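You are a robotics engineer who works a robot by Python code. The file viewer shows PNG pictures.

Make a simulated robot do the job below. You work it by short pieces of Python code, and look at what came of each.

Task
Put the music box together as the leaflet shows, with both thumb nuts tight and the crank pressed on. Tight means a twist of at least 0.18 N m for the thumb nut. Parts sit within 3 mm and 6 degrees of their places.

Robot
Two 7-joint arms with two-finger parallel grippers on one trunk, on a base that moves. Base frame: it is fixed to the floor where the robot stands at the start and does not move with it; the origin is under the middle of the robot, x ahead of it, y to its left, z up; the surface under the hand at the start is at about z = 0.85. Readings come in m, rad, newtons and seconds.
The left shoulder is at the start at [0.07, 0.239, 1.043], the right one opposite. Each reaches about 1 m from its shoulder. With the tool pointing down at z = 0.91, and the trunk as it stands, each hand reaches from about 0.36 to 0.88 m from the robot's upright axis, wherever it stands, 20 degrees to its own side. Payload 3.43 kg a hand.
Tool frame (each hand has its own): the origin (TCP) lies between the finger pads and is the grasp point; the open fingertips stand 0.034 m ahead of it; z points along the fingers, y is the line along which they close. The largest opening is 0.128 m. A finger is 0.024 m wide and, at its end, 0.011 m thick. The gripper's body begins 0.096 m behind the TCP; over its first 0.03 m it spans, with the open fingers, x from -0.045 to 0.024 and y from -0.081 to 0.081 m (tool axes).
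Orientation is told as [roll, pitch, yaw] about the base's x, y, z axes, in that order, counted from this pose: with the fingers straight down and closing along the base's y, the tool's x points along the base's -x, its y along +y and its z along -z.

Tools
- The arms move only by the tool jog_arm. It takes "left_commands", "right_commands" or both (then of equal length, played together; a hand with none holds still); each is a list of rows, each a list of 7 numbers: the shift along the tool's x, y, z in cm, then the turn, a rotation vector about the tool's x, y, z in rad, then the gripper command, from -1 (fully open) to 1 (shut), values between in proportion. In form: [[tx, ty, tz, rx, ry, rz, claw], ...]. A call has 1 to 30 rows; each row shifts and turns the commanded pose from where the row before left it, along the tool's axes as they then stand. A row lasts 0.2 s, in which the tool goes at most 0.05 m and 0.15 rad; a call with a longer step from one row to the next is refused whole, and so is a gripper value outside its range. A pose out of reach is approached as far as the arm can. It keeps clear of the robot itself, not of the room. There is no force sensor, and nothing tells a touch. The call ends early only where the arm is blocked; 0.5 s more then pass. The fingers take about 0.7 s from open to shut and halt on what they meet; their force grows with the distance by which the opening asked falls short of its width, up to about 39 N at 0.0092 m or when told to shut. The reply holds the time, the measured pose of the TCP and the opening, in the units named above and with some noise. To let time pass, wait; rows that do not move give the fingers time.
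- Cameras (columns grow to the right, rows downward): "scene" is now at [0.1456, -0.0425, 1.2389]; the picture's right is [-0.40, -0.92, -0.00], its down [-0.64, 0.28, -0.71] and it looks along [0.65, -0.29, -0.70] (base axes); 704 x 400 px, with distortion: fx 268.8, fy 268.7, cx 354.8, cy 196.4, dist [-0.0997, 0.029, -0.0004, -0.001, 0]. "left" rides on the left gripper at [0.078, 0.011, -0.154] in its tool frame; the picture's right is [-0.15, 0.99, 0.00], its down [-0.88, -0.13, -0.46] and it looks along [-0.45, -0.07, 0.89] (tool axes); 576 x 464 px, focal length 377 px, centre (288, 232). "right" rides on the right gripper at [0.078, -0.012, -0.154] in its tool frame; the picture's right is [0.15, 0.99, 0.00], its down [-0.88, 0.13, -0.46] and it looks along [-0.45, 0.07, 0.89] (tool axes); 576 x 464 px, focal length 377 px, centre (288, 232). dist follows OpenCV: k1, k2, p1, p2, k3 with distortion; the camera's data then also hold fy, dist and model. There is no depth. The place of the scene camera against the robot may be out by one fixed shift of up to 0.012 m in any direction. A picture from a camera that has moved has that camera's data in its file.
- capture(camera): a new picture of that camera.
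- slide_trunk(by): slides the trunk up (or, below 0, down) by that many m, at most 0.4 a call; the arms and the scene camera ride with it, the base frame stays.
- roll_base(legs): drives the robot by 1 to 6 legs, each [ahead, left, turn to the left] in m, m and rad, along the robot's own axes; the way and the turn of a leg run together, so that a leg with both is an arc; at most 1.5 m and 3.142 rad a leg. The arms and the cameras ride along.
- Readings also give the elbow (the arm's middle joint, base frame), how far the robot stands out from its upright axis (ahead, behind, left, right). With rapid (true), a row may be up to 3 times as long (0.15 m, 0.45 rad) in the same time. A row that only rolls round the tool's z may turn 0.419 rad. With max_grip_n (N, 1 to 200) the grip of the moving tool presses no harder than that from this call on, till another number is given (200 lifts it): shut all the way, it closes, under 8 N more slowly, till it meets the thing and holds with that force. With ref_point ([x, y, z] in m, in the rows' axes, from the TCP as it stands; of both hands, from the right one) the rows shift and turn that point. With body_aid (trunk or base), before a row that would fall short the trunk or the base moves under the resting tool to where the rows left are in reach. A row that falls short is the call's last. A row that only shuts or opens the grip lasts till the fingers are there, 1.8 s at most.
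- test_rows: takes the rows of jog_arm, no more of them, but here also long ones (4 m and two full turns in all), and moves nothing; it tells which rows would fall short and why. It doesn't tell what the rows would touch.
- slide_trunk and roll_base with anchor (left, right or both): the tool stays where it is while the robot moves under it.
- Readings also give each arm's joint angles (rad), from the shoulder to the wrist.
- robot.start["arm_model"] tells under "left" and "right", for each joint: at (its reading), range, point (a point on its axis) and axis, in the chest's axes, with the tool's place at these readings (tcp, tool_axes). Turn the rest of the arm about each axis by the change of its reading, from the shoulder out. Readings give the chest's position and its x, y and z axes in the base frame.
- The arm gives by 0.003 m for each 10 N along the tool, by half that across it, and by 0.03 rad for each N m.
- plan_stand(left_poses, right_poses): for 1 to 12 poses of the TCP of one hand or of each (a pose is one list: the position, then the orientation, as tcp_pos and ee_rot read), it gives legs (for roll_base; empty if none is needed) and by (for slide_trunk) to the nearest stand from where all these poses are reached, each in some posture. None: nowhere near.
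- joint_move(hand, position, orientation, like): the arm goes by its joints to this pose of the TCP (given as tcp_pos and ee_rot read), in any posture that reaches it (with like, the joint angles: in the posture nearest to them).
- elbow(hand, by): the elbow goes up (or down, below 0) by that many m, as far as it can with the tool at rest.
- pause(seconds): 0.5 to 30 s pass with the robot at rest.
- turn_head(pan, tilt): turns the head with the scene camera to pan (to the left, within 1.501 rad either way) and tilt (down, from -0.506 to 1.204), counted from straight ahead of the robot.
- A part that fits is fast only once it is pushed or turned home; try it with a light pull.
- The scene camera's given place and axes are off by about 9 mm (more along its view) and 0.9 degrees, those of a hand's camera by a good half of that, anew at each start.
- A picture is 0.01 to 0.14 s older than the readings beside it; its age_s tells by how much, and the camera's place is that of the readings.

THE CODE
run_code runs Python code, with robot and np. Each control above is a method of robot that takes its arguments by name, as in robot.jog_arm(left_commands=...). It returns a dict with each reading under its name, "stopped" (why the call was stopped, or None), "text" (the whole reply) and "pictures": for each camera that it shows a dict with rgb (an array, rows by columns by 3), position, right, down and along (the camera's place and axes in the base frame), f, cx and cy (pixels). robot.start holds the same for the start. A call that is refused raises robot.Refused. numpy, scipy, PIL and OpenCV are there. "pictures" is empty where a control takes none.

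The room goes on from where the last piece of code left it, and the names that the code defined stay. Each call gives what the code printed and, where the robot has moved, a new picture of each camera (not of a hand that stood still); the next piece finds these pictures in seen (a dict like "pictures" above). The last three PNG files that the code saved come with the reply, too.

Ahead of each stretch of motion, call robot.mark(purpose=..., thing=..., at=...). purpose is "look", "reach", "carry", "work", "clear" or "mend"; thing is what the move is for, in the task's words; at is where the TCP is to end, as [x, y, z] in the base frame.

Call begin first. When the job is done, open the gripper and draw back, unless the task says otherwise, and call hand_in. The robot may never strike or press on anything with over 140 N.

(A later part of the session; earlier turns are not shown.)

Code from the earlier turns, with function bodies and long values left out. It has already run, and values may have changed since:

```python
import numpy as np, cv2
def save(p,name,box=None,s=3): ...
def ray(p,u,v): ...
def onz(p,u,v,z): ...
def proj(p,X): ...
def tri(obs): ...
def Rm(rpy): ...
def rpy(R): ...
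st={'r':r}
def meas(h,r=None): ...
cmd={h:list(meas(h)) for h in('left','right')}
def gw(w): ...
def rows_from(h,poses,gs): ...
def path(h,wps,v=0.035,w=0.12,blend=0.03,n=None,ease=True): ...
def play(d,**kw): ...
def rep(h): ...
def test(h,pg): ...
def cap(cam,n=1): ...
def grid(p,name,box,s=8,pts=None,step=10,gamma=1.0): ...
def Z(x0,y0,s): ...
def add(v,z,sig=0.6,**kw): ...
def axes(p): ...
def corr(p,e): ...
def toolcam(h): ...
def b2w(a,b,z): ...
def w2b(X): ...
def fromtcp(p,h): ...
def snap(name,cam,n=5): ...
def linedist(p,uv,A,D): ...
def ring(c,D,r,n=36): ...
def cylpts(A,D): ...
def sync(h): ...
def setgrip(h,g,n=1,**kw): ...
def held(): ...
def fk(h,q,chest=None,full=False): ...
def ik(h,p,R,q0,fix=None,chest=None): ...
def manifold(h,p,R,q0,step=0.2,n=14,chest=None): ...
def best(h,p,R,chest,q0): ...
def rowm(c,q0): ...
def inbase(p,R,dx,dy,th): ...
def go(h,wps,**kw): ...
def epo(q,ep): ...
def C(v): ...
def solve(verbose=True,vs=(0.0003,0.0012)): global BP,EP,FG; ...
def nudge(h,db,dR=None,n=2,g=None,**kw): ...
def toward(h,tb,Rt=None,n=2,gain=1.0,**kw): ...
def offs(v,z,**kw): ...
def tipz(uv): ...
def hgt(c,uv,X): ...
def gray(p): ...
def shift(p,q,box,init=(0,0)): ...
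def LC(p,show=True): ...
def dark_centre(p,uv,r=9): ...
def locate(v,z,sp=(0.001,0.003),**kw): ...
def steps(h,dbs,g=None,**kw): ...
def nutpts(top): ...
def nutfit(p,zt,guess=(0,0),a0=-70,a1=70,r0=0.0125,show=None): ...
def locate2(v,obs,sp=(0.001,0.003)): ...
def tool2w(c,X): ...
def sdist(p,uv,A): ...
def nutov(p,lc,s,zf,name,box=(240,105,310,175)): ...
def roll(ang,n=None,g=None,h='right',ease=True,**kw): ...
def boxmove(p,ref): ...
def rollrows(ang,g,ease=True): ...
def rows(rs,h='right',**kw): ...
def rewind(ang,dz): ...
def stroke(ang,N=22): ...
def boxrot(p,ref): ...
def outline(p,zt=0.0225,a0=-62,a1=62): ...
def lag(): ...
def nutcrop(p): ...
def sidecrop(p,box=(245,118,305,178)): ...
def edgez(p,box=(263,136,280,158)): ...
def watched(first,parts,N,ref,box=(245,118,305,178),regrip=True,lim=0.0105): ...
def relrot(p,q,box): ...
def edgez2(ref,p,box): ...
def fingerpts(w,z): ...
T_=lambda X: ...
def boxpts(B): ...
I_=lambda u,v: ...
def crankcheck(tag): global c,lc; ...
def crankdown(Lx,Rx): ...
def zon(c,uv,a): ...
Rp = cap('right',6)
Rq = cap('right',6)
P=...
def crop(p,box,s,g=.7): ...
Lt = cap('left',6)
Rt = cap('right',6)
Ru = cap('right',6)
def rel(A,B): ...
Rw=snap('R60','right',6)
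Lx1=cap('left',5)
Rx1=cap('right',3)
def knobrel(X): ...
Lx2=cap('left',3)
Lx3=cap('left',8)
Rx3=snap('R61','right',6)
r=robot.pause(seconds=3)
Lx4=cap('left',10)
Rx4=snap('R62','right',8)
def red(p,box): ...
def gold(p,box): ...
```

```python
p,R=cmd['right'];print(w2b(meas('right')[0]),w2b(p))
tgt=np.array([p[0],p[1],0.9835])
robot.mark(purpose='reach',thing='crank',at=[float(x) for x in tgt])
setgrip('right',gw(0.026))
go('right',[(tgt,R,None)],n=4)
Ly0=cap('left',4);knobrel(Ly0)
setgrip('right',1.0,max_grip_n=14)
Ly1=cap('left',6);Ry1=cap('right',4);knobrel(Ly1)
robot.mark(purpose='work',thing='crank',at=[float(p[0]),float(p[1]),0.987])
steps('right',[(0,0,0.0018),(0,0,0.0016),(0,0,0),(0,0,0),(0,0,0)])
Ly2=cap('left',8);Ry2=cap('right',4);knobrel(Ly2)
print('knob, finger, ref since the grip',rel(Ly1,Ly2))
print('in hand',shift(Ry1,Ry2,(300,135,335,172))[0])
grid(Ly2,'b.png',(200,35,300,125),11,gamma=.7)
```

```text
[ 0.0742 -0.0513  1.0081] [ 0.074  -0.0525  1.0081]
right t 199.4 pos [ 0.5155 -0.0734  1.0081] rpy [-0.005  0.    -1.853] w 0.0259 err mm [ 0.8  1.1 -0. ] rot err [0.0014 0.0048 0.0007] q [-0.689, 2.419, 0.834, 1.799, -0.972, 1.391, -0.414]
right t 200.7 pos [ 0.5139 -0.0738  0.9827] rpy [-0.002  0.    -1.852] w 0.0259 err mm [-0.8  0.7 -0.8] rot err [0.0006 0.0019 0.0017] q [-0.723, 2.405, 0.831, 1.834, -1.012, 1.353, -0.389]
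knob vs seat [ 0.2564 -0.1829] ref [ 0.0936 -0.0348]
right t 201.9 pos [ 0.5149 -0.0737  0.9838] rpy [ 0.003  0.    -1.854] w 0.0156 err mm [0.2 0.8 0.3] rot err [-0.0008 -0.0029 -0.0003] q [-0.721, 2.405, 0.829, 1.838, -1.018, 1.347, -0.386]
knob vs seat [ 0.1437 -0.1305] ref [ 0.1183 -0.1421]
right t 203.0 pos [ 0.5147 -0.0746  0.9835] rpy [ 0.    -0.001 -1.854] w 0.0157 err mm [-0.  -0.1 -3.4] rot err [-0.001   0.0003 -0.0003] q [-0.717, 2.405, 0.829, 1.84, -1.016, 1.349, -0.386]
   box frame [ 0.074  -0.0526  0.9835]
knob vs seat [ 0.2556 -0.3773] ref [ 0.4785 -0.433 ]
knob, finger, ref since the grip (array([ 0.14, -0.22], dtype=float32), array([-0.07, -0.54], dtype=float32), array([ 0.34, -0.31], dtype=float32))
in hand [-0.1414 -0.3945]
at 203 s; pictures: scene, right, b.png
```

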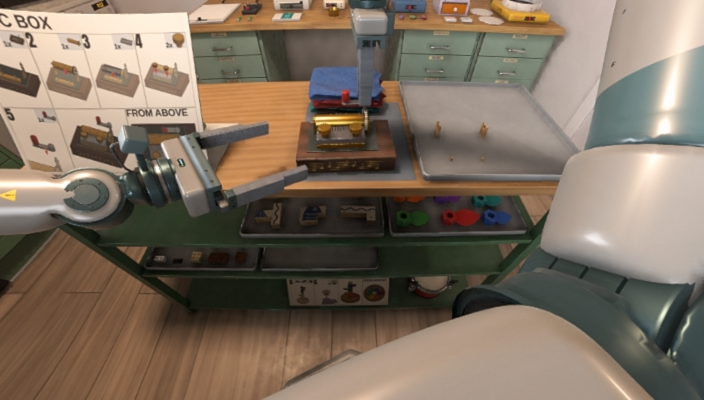

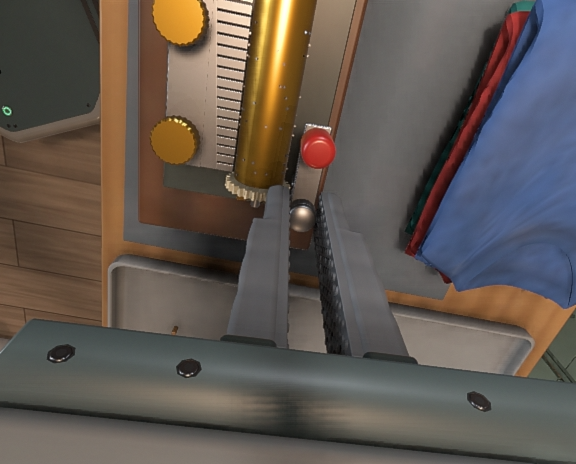

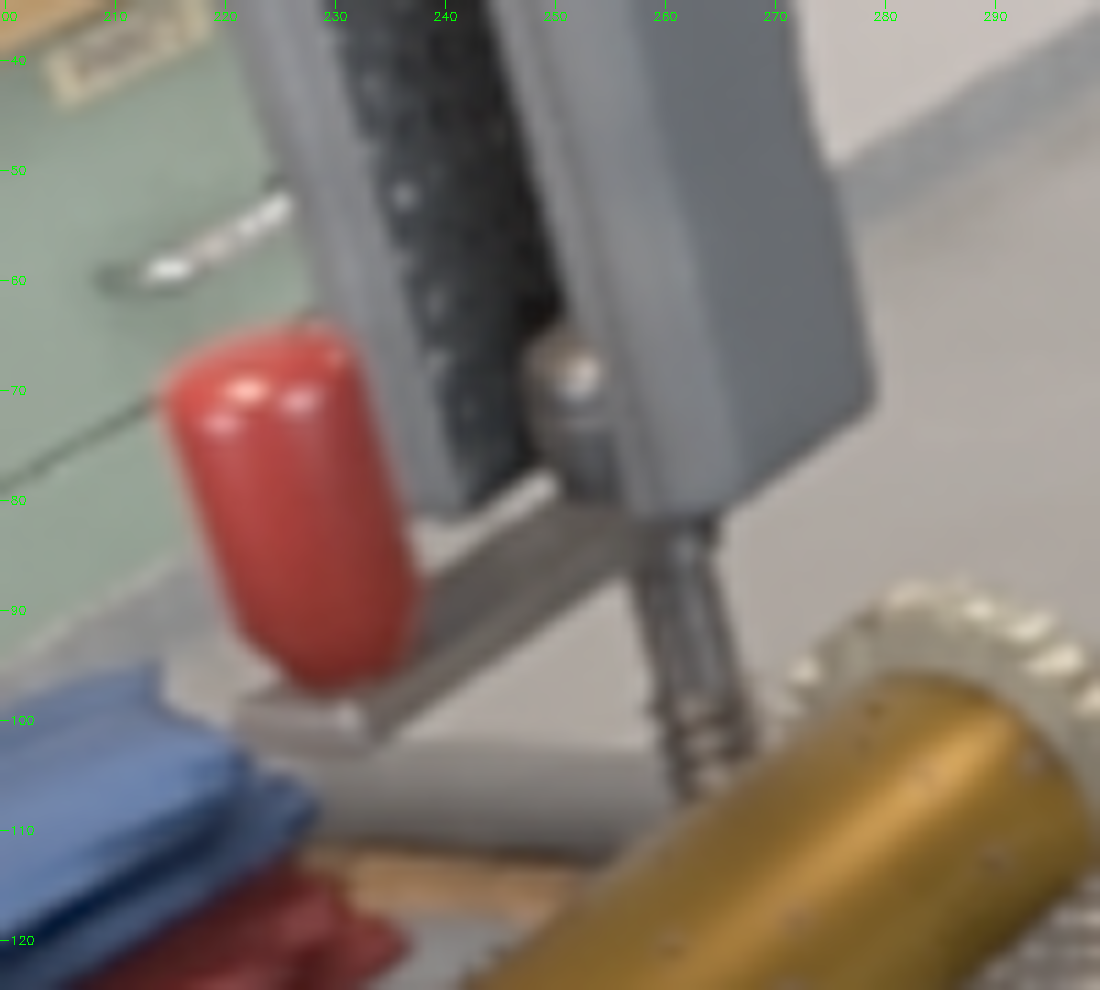

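```python
robot.mark(purpose='clear',thing='crank',at=[0.5147,-0.0745,0.984])
rows([[0,0,0.28,0,0,0,1.0],[0,0,0,0,0,0,gw(0.034)]])
Lz=cap('left',8);Rz=cap('right',4);knobrel(Lz)
print('since before the pull',rel(Ly0,Lz))
grid(Lz,'b.png',(200,35,300,125),11,gamma=.7)
p,R=cmd['right']
up=p+np.array([0,0,0.07])
for back in ([-0.02,-0.10,0.12],[-0.04,-0.14,0.12]):
    print(back,test('right',path('right',[(up,R,gw(0.06)),(p+np.array(back),R,-1.0)])))
print(meas('left')[0],st['r']['left_joints'] if 'left_joints' in st['r'] else list(st['r'].keys()))
```

```text
right t 203.9 pos [ 0.5146 -0.0743  0.9838] rpy [-0.001  0.001 -1.854] w 0.0347 err mm [-0.1  0.2 -0.3] rot err [ 0.0012  0.0007 -0.0003] q [-0.719, 2.405, 0.829, 1.836, -1.014, 1.349, -0.387]
knob vs seat [0.0601 0.01  ] ref [ 0.4561 -0.3037]
since before the pull (array([-0.27,  0.29], dtype=float32), array([ 0.79, -0.27], dtype=float32), array([ 0.36, -0.29], dtype=float32))
[-0.02, -0.1, 0.12] every row is in reach
[-0.04, -0.14, 0.12] every row is in reach
[0.4209 0.141  0.9491] ['stopped', 'text', 'clock', 'left_tcp_pos', 'left_ee_rot', 'left_grip_width', 'left_joint angles', 'left_elbow', 'right_tcp_pos', 'right_ee_rot', 'right_grip_width', 'right_joint angles', 'right_elbow', "right joints allow a turn about the tool's z of", 'trunk travel left (down, up)', 'robot x, y, heading', 'stands out', 'chest position', 'chest axes', 'head pan, tilt', 'pictures']
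at 204 s; pictures: scene, right, b.png
```

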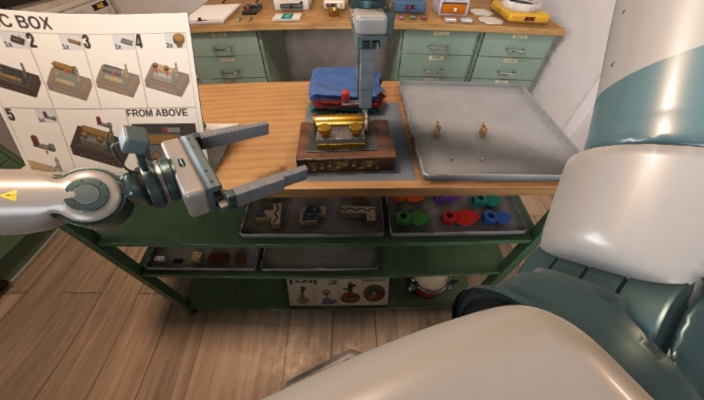

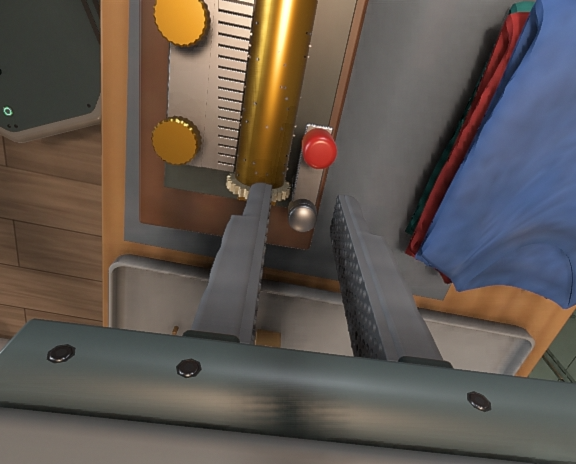

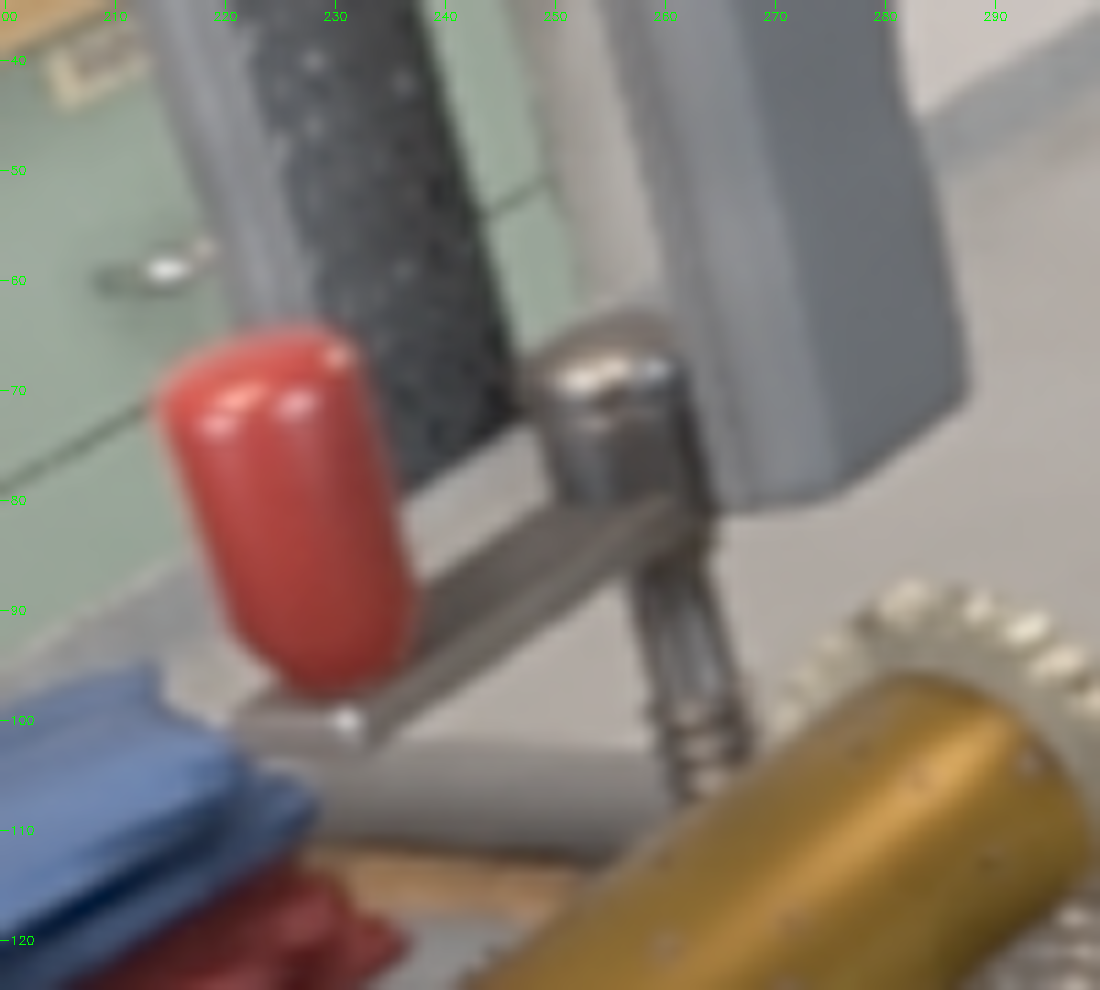

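```python
c0=C('S0')
for nm,uv in (('leaflet front right foot',(102,261)),('stand back right',(152,188)),('leaflet front left (picture edge)',(0,262))):
    print(nm,np.round(onz(c0,*uv,0.853),3))
pl,Rl=cmd['left'];print(pl,meas('left')[0],st['r']['left_elbow'],st['r']['left_joint angles'])
for d in ([-0.03,0.06,0.06],[-0.02,0.05,0.08],[0,0.04,0.08]):
    print(d,test('left',path('left',[(pl+np.array(d),Rl,None)])))
grid(Lz,'b.png',(175,55,375,225),6,gamma=.8)
```

```text
leaflet front right foot [0.511 0.269 0.853]
stand back right [0.685 0.198 0.853]
leaflet front left (picture edge) [0.582 0.435 0.853]
[0.4207 0.1402 0.9493] [0.4209 0.141  0.9491] [0.2999, 0.6702, 1.1332] [1.862, 0.634, -2.077, 2.313, -0.651, -0.323, -0.953]
[-0.03, 0.06, 0.06] every row is in reach
[-0.02, 0.05, 0.08] every row is in reach
[0, 0.04, 0.08] every row is in reach
at 204 s; pictures: scene, b.png
```

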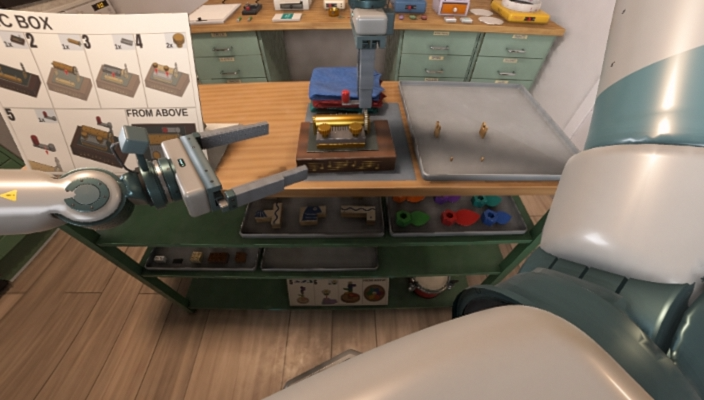

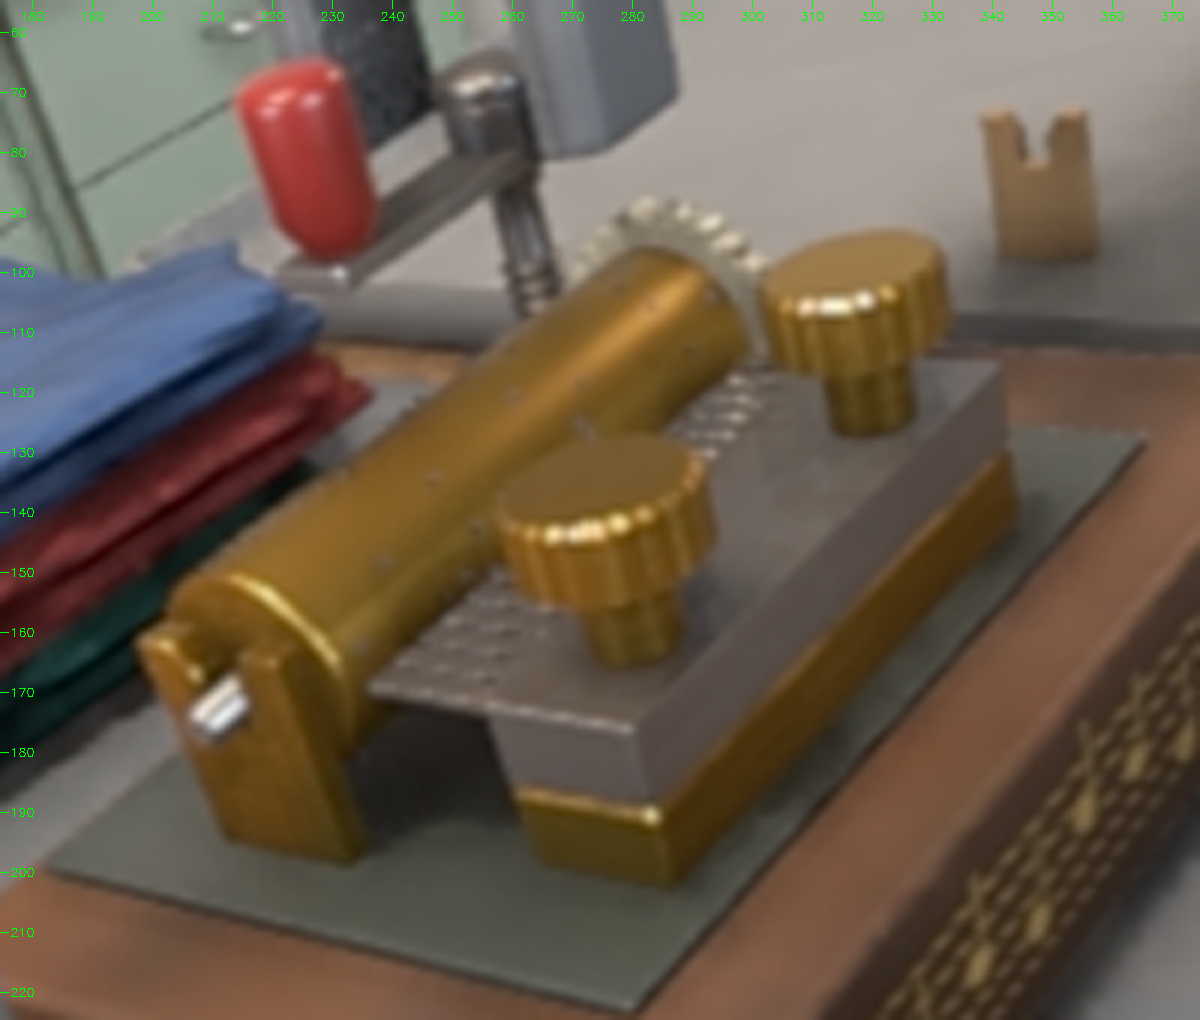

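```python
p,R=cmd['right'];pl,Rl=cmd['left']
end=p+np.array([-0.02,-0.10,0.13])
pr=path('right',[(p+np.array([0,0,0.07]),R,gw(0.06)),(end,R,-1.0)],v=0.03,blend=0.025)
n=len(pr[0])
pL=path('left',[(pl+np.array([-0.03,0.06,0.06]),Rl,None)],n=n)
print(n,test('right',pr),test('left',pL))
robot.mark(purpose='clear',thing='music box',at=[float(x) for x in end])
play({'right':pr,'left':pL})
Lf=cap('left',10);Rf=cap('right',8);Sf=cap('scene',8)
grid(Lf,'a.png',(150,100,390,300),5,gamma=.8)
grid(Rf,'b.png',(130,0,400,200),4,gamma=.8)
grid(Sf,'c.png',(270,60,430,190),7,gamma=.8)
```

```text
9 every row is in reach every row is in reach
right t 206.3 pos [ 0.494  -0.1738  1.1162] rpy [-0.007  0.001 -1.851] w 0.1278 err mm [-0.7  0.7  2.1] rot err [0.0029 0.0064 0.0027] q [-0.501, 2.293, 0.826, 1.641, -0.932, 1.686, -0.621]
left t 206.3 pos [0.3918 0.2012 1.0101] rpy [-0.304  1.358  1.57 ] w 0.128 err mm [1.1 1.  0.8] rot err [-0.001   0.0004 -0.001 ] q [2.019, 0.843, -2.061, 2.417, -0.602, -0.168, -0.911]
at 206 s; pictures: scene, right, left, a.png, b.png, c.png
```

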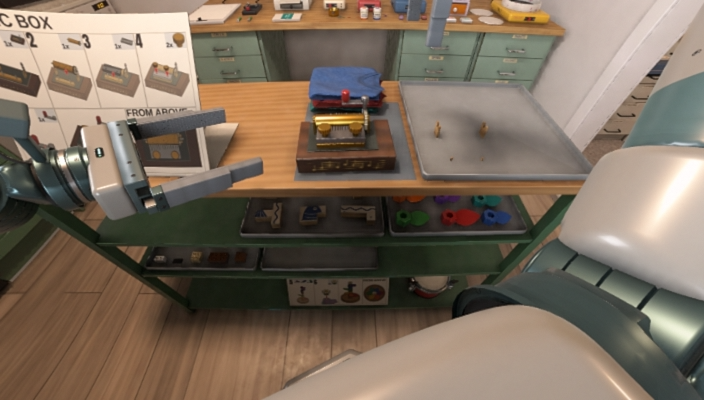

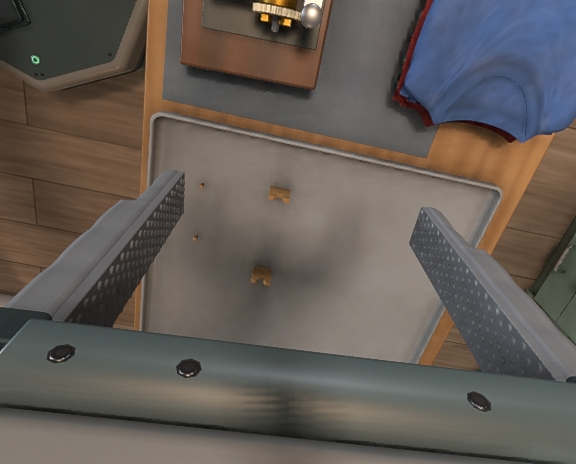

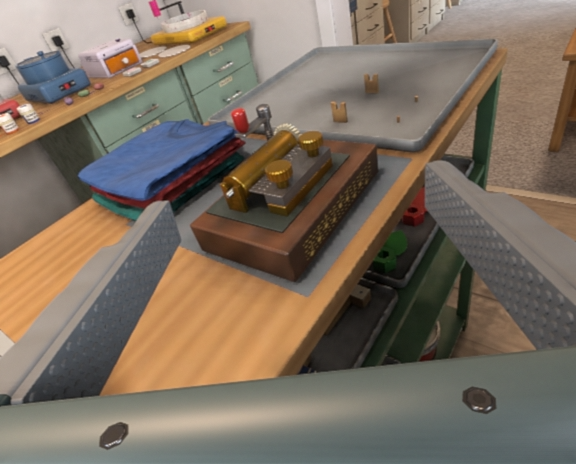

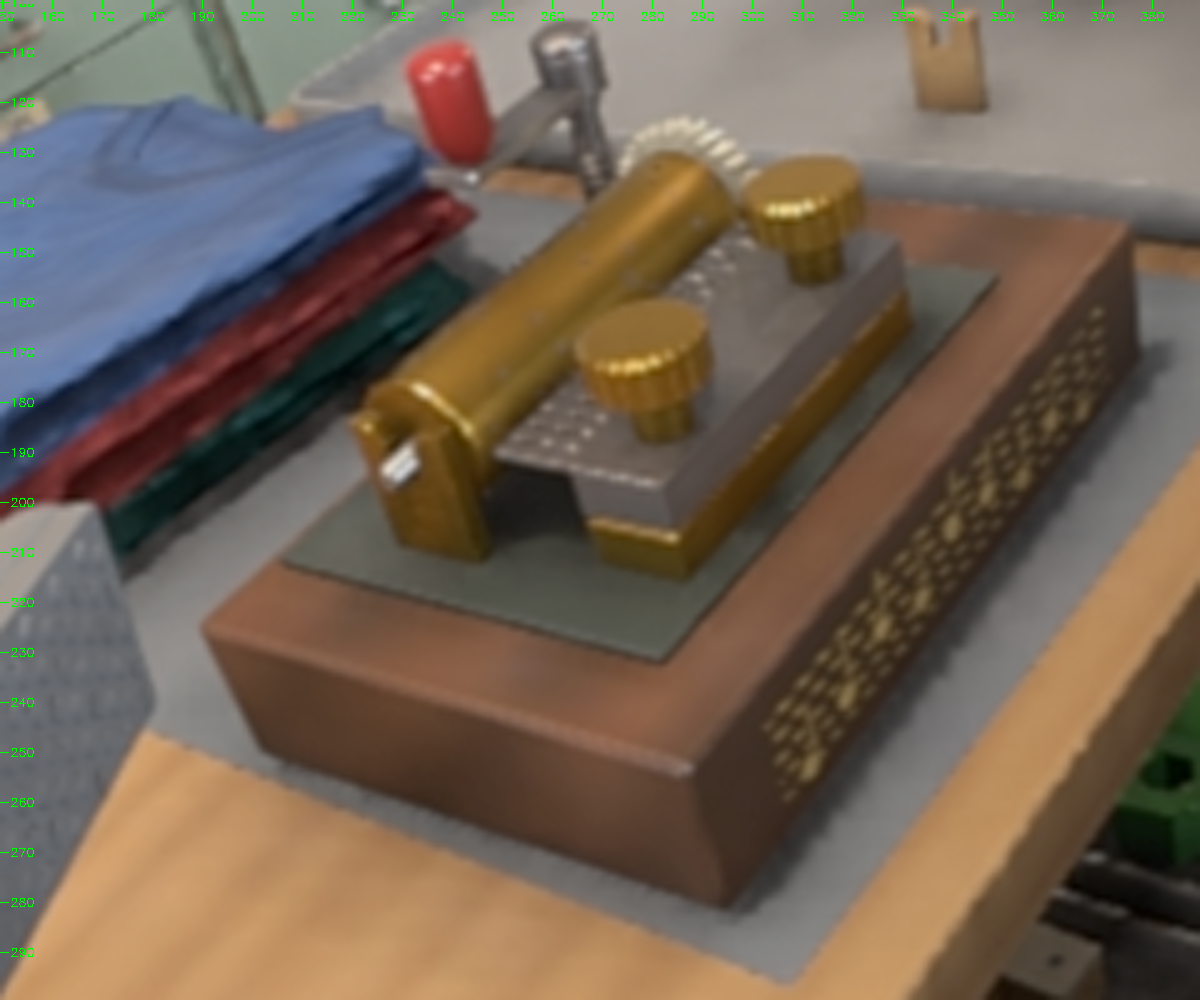

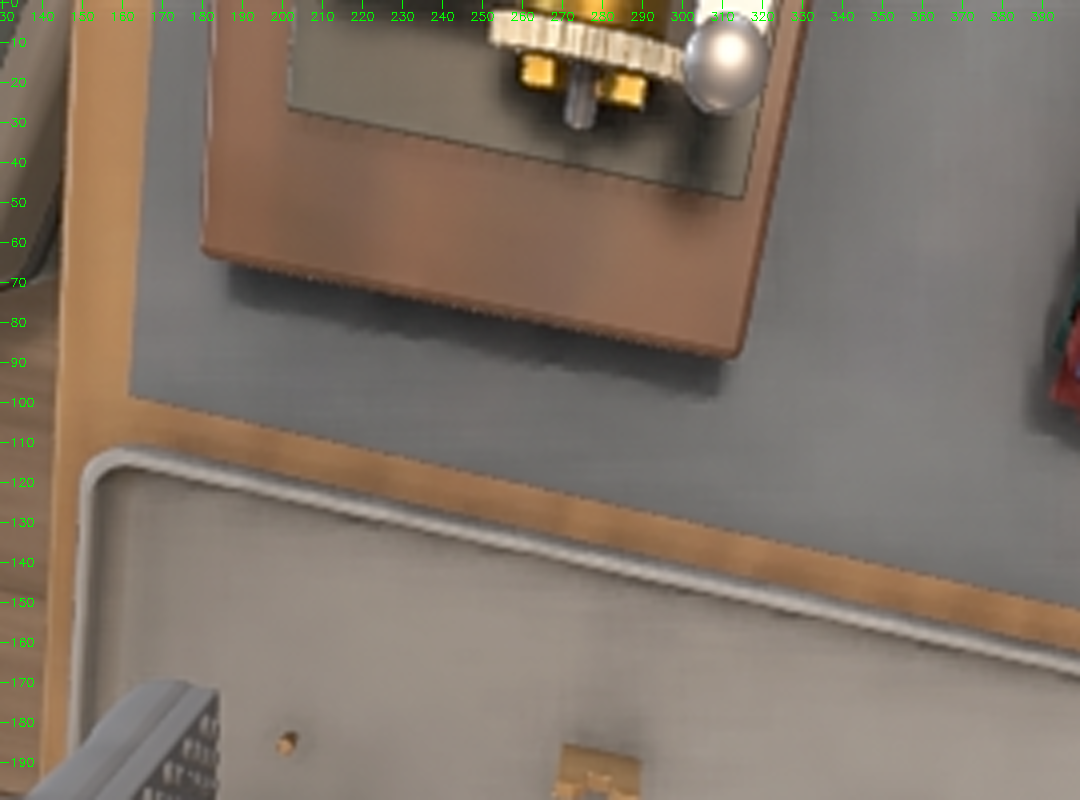

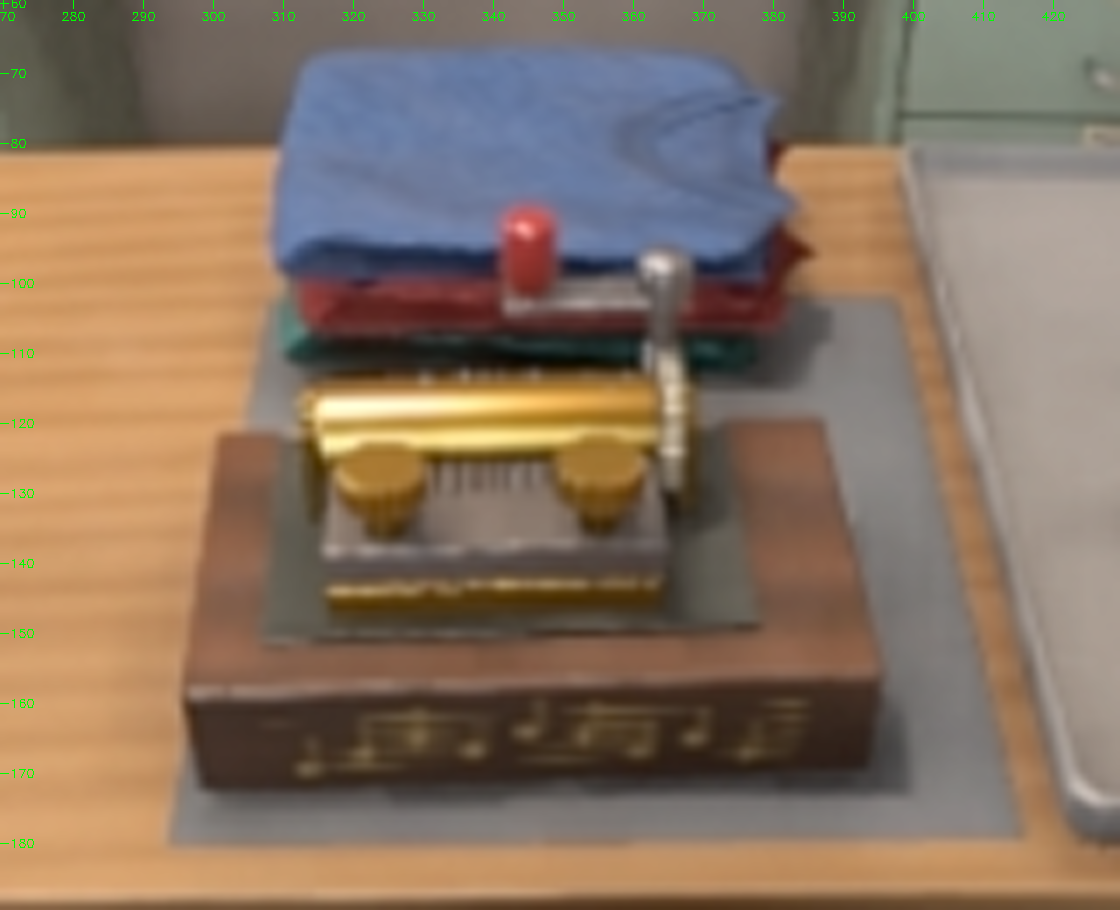

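Request:
hand_in()

```text
Handed in.
```

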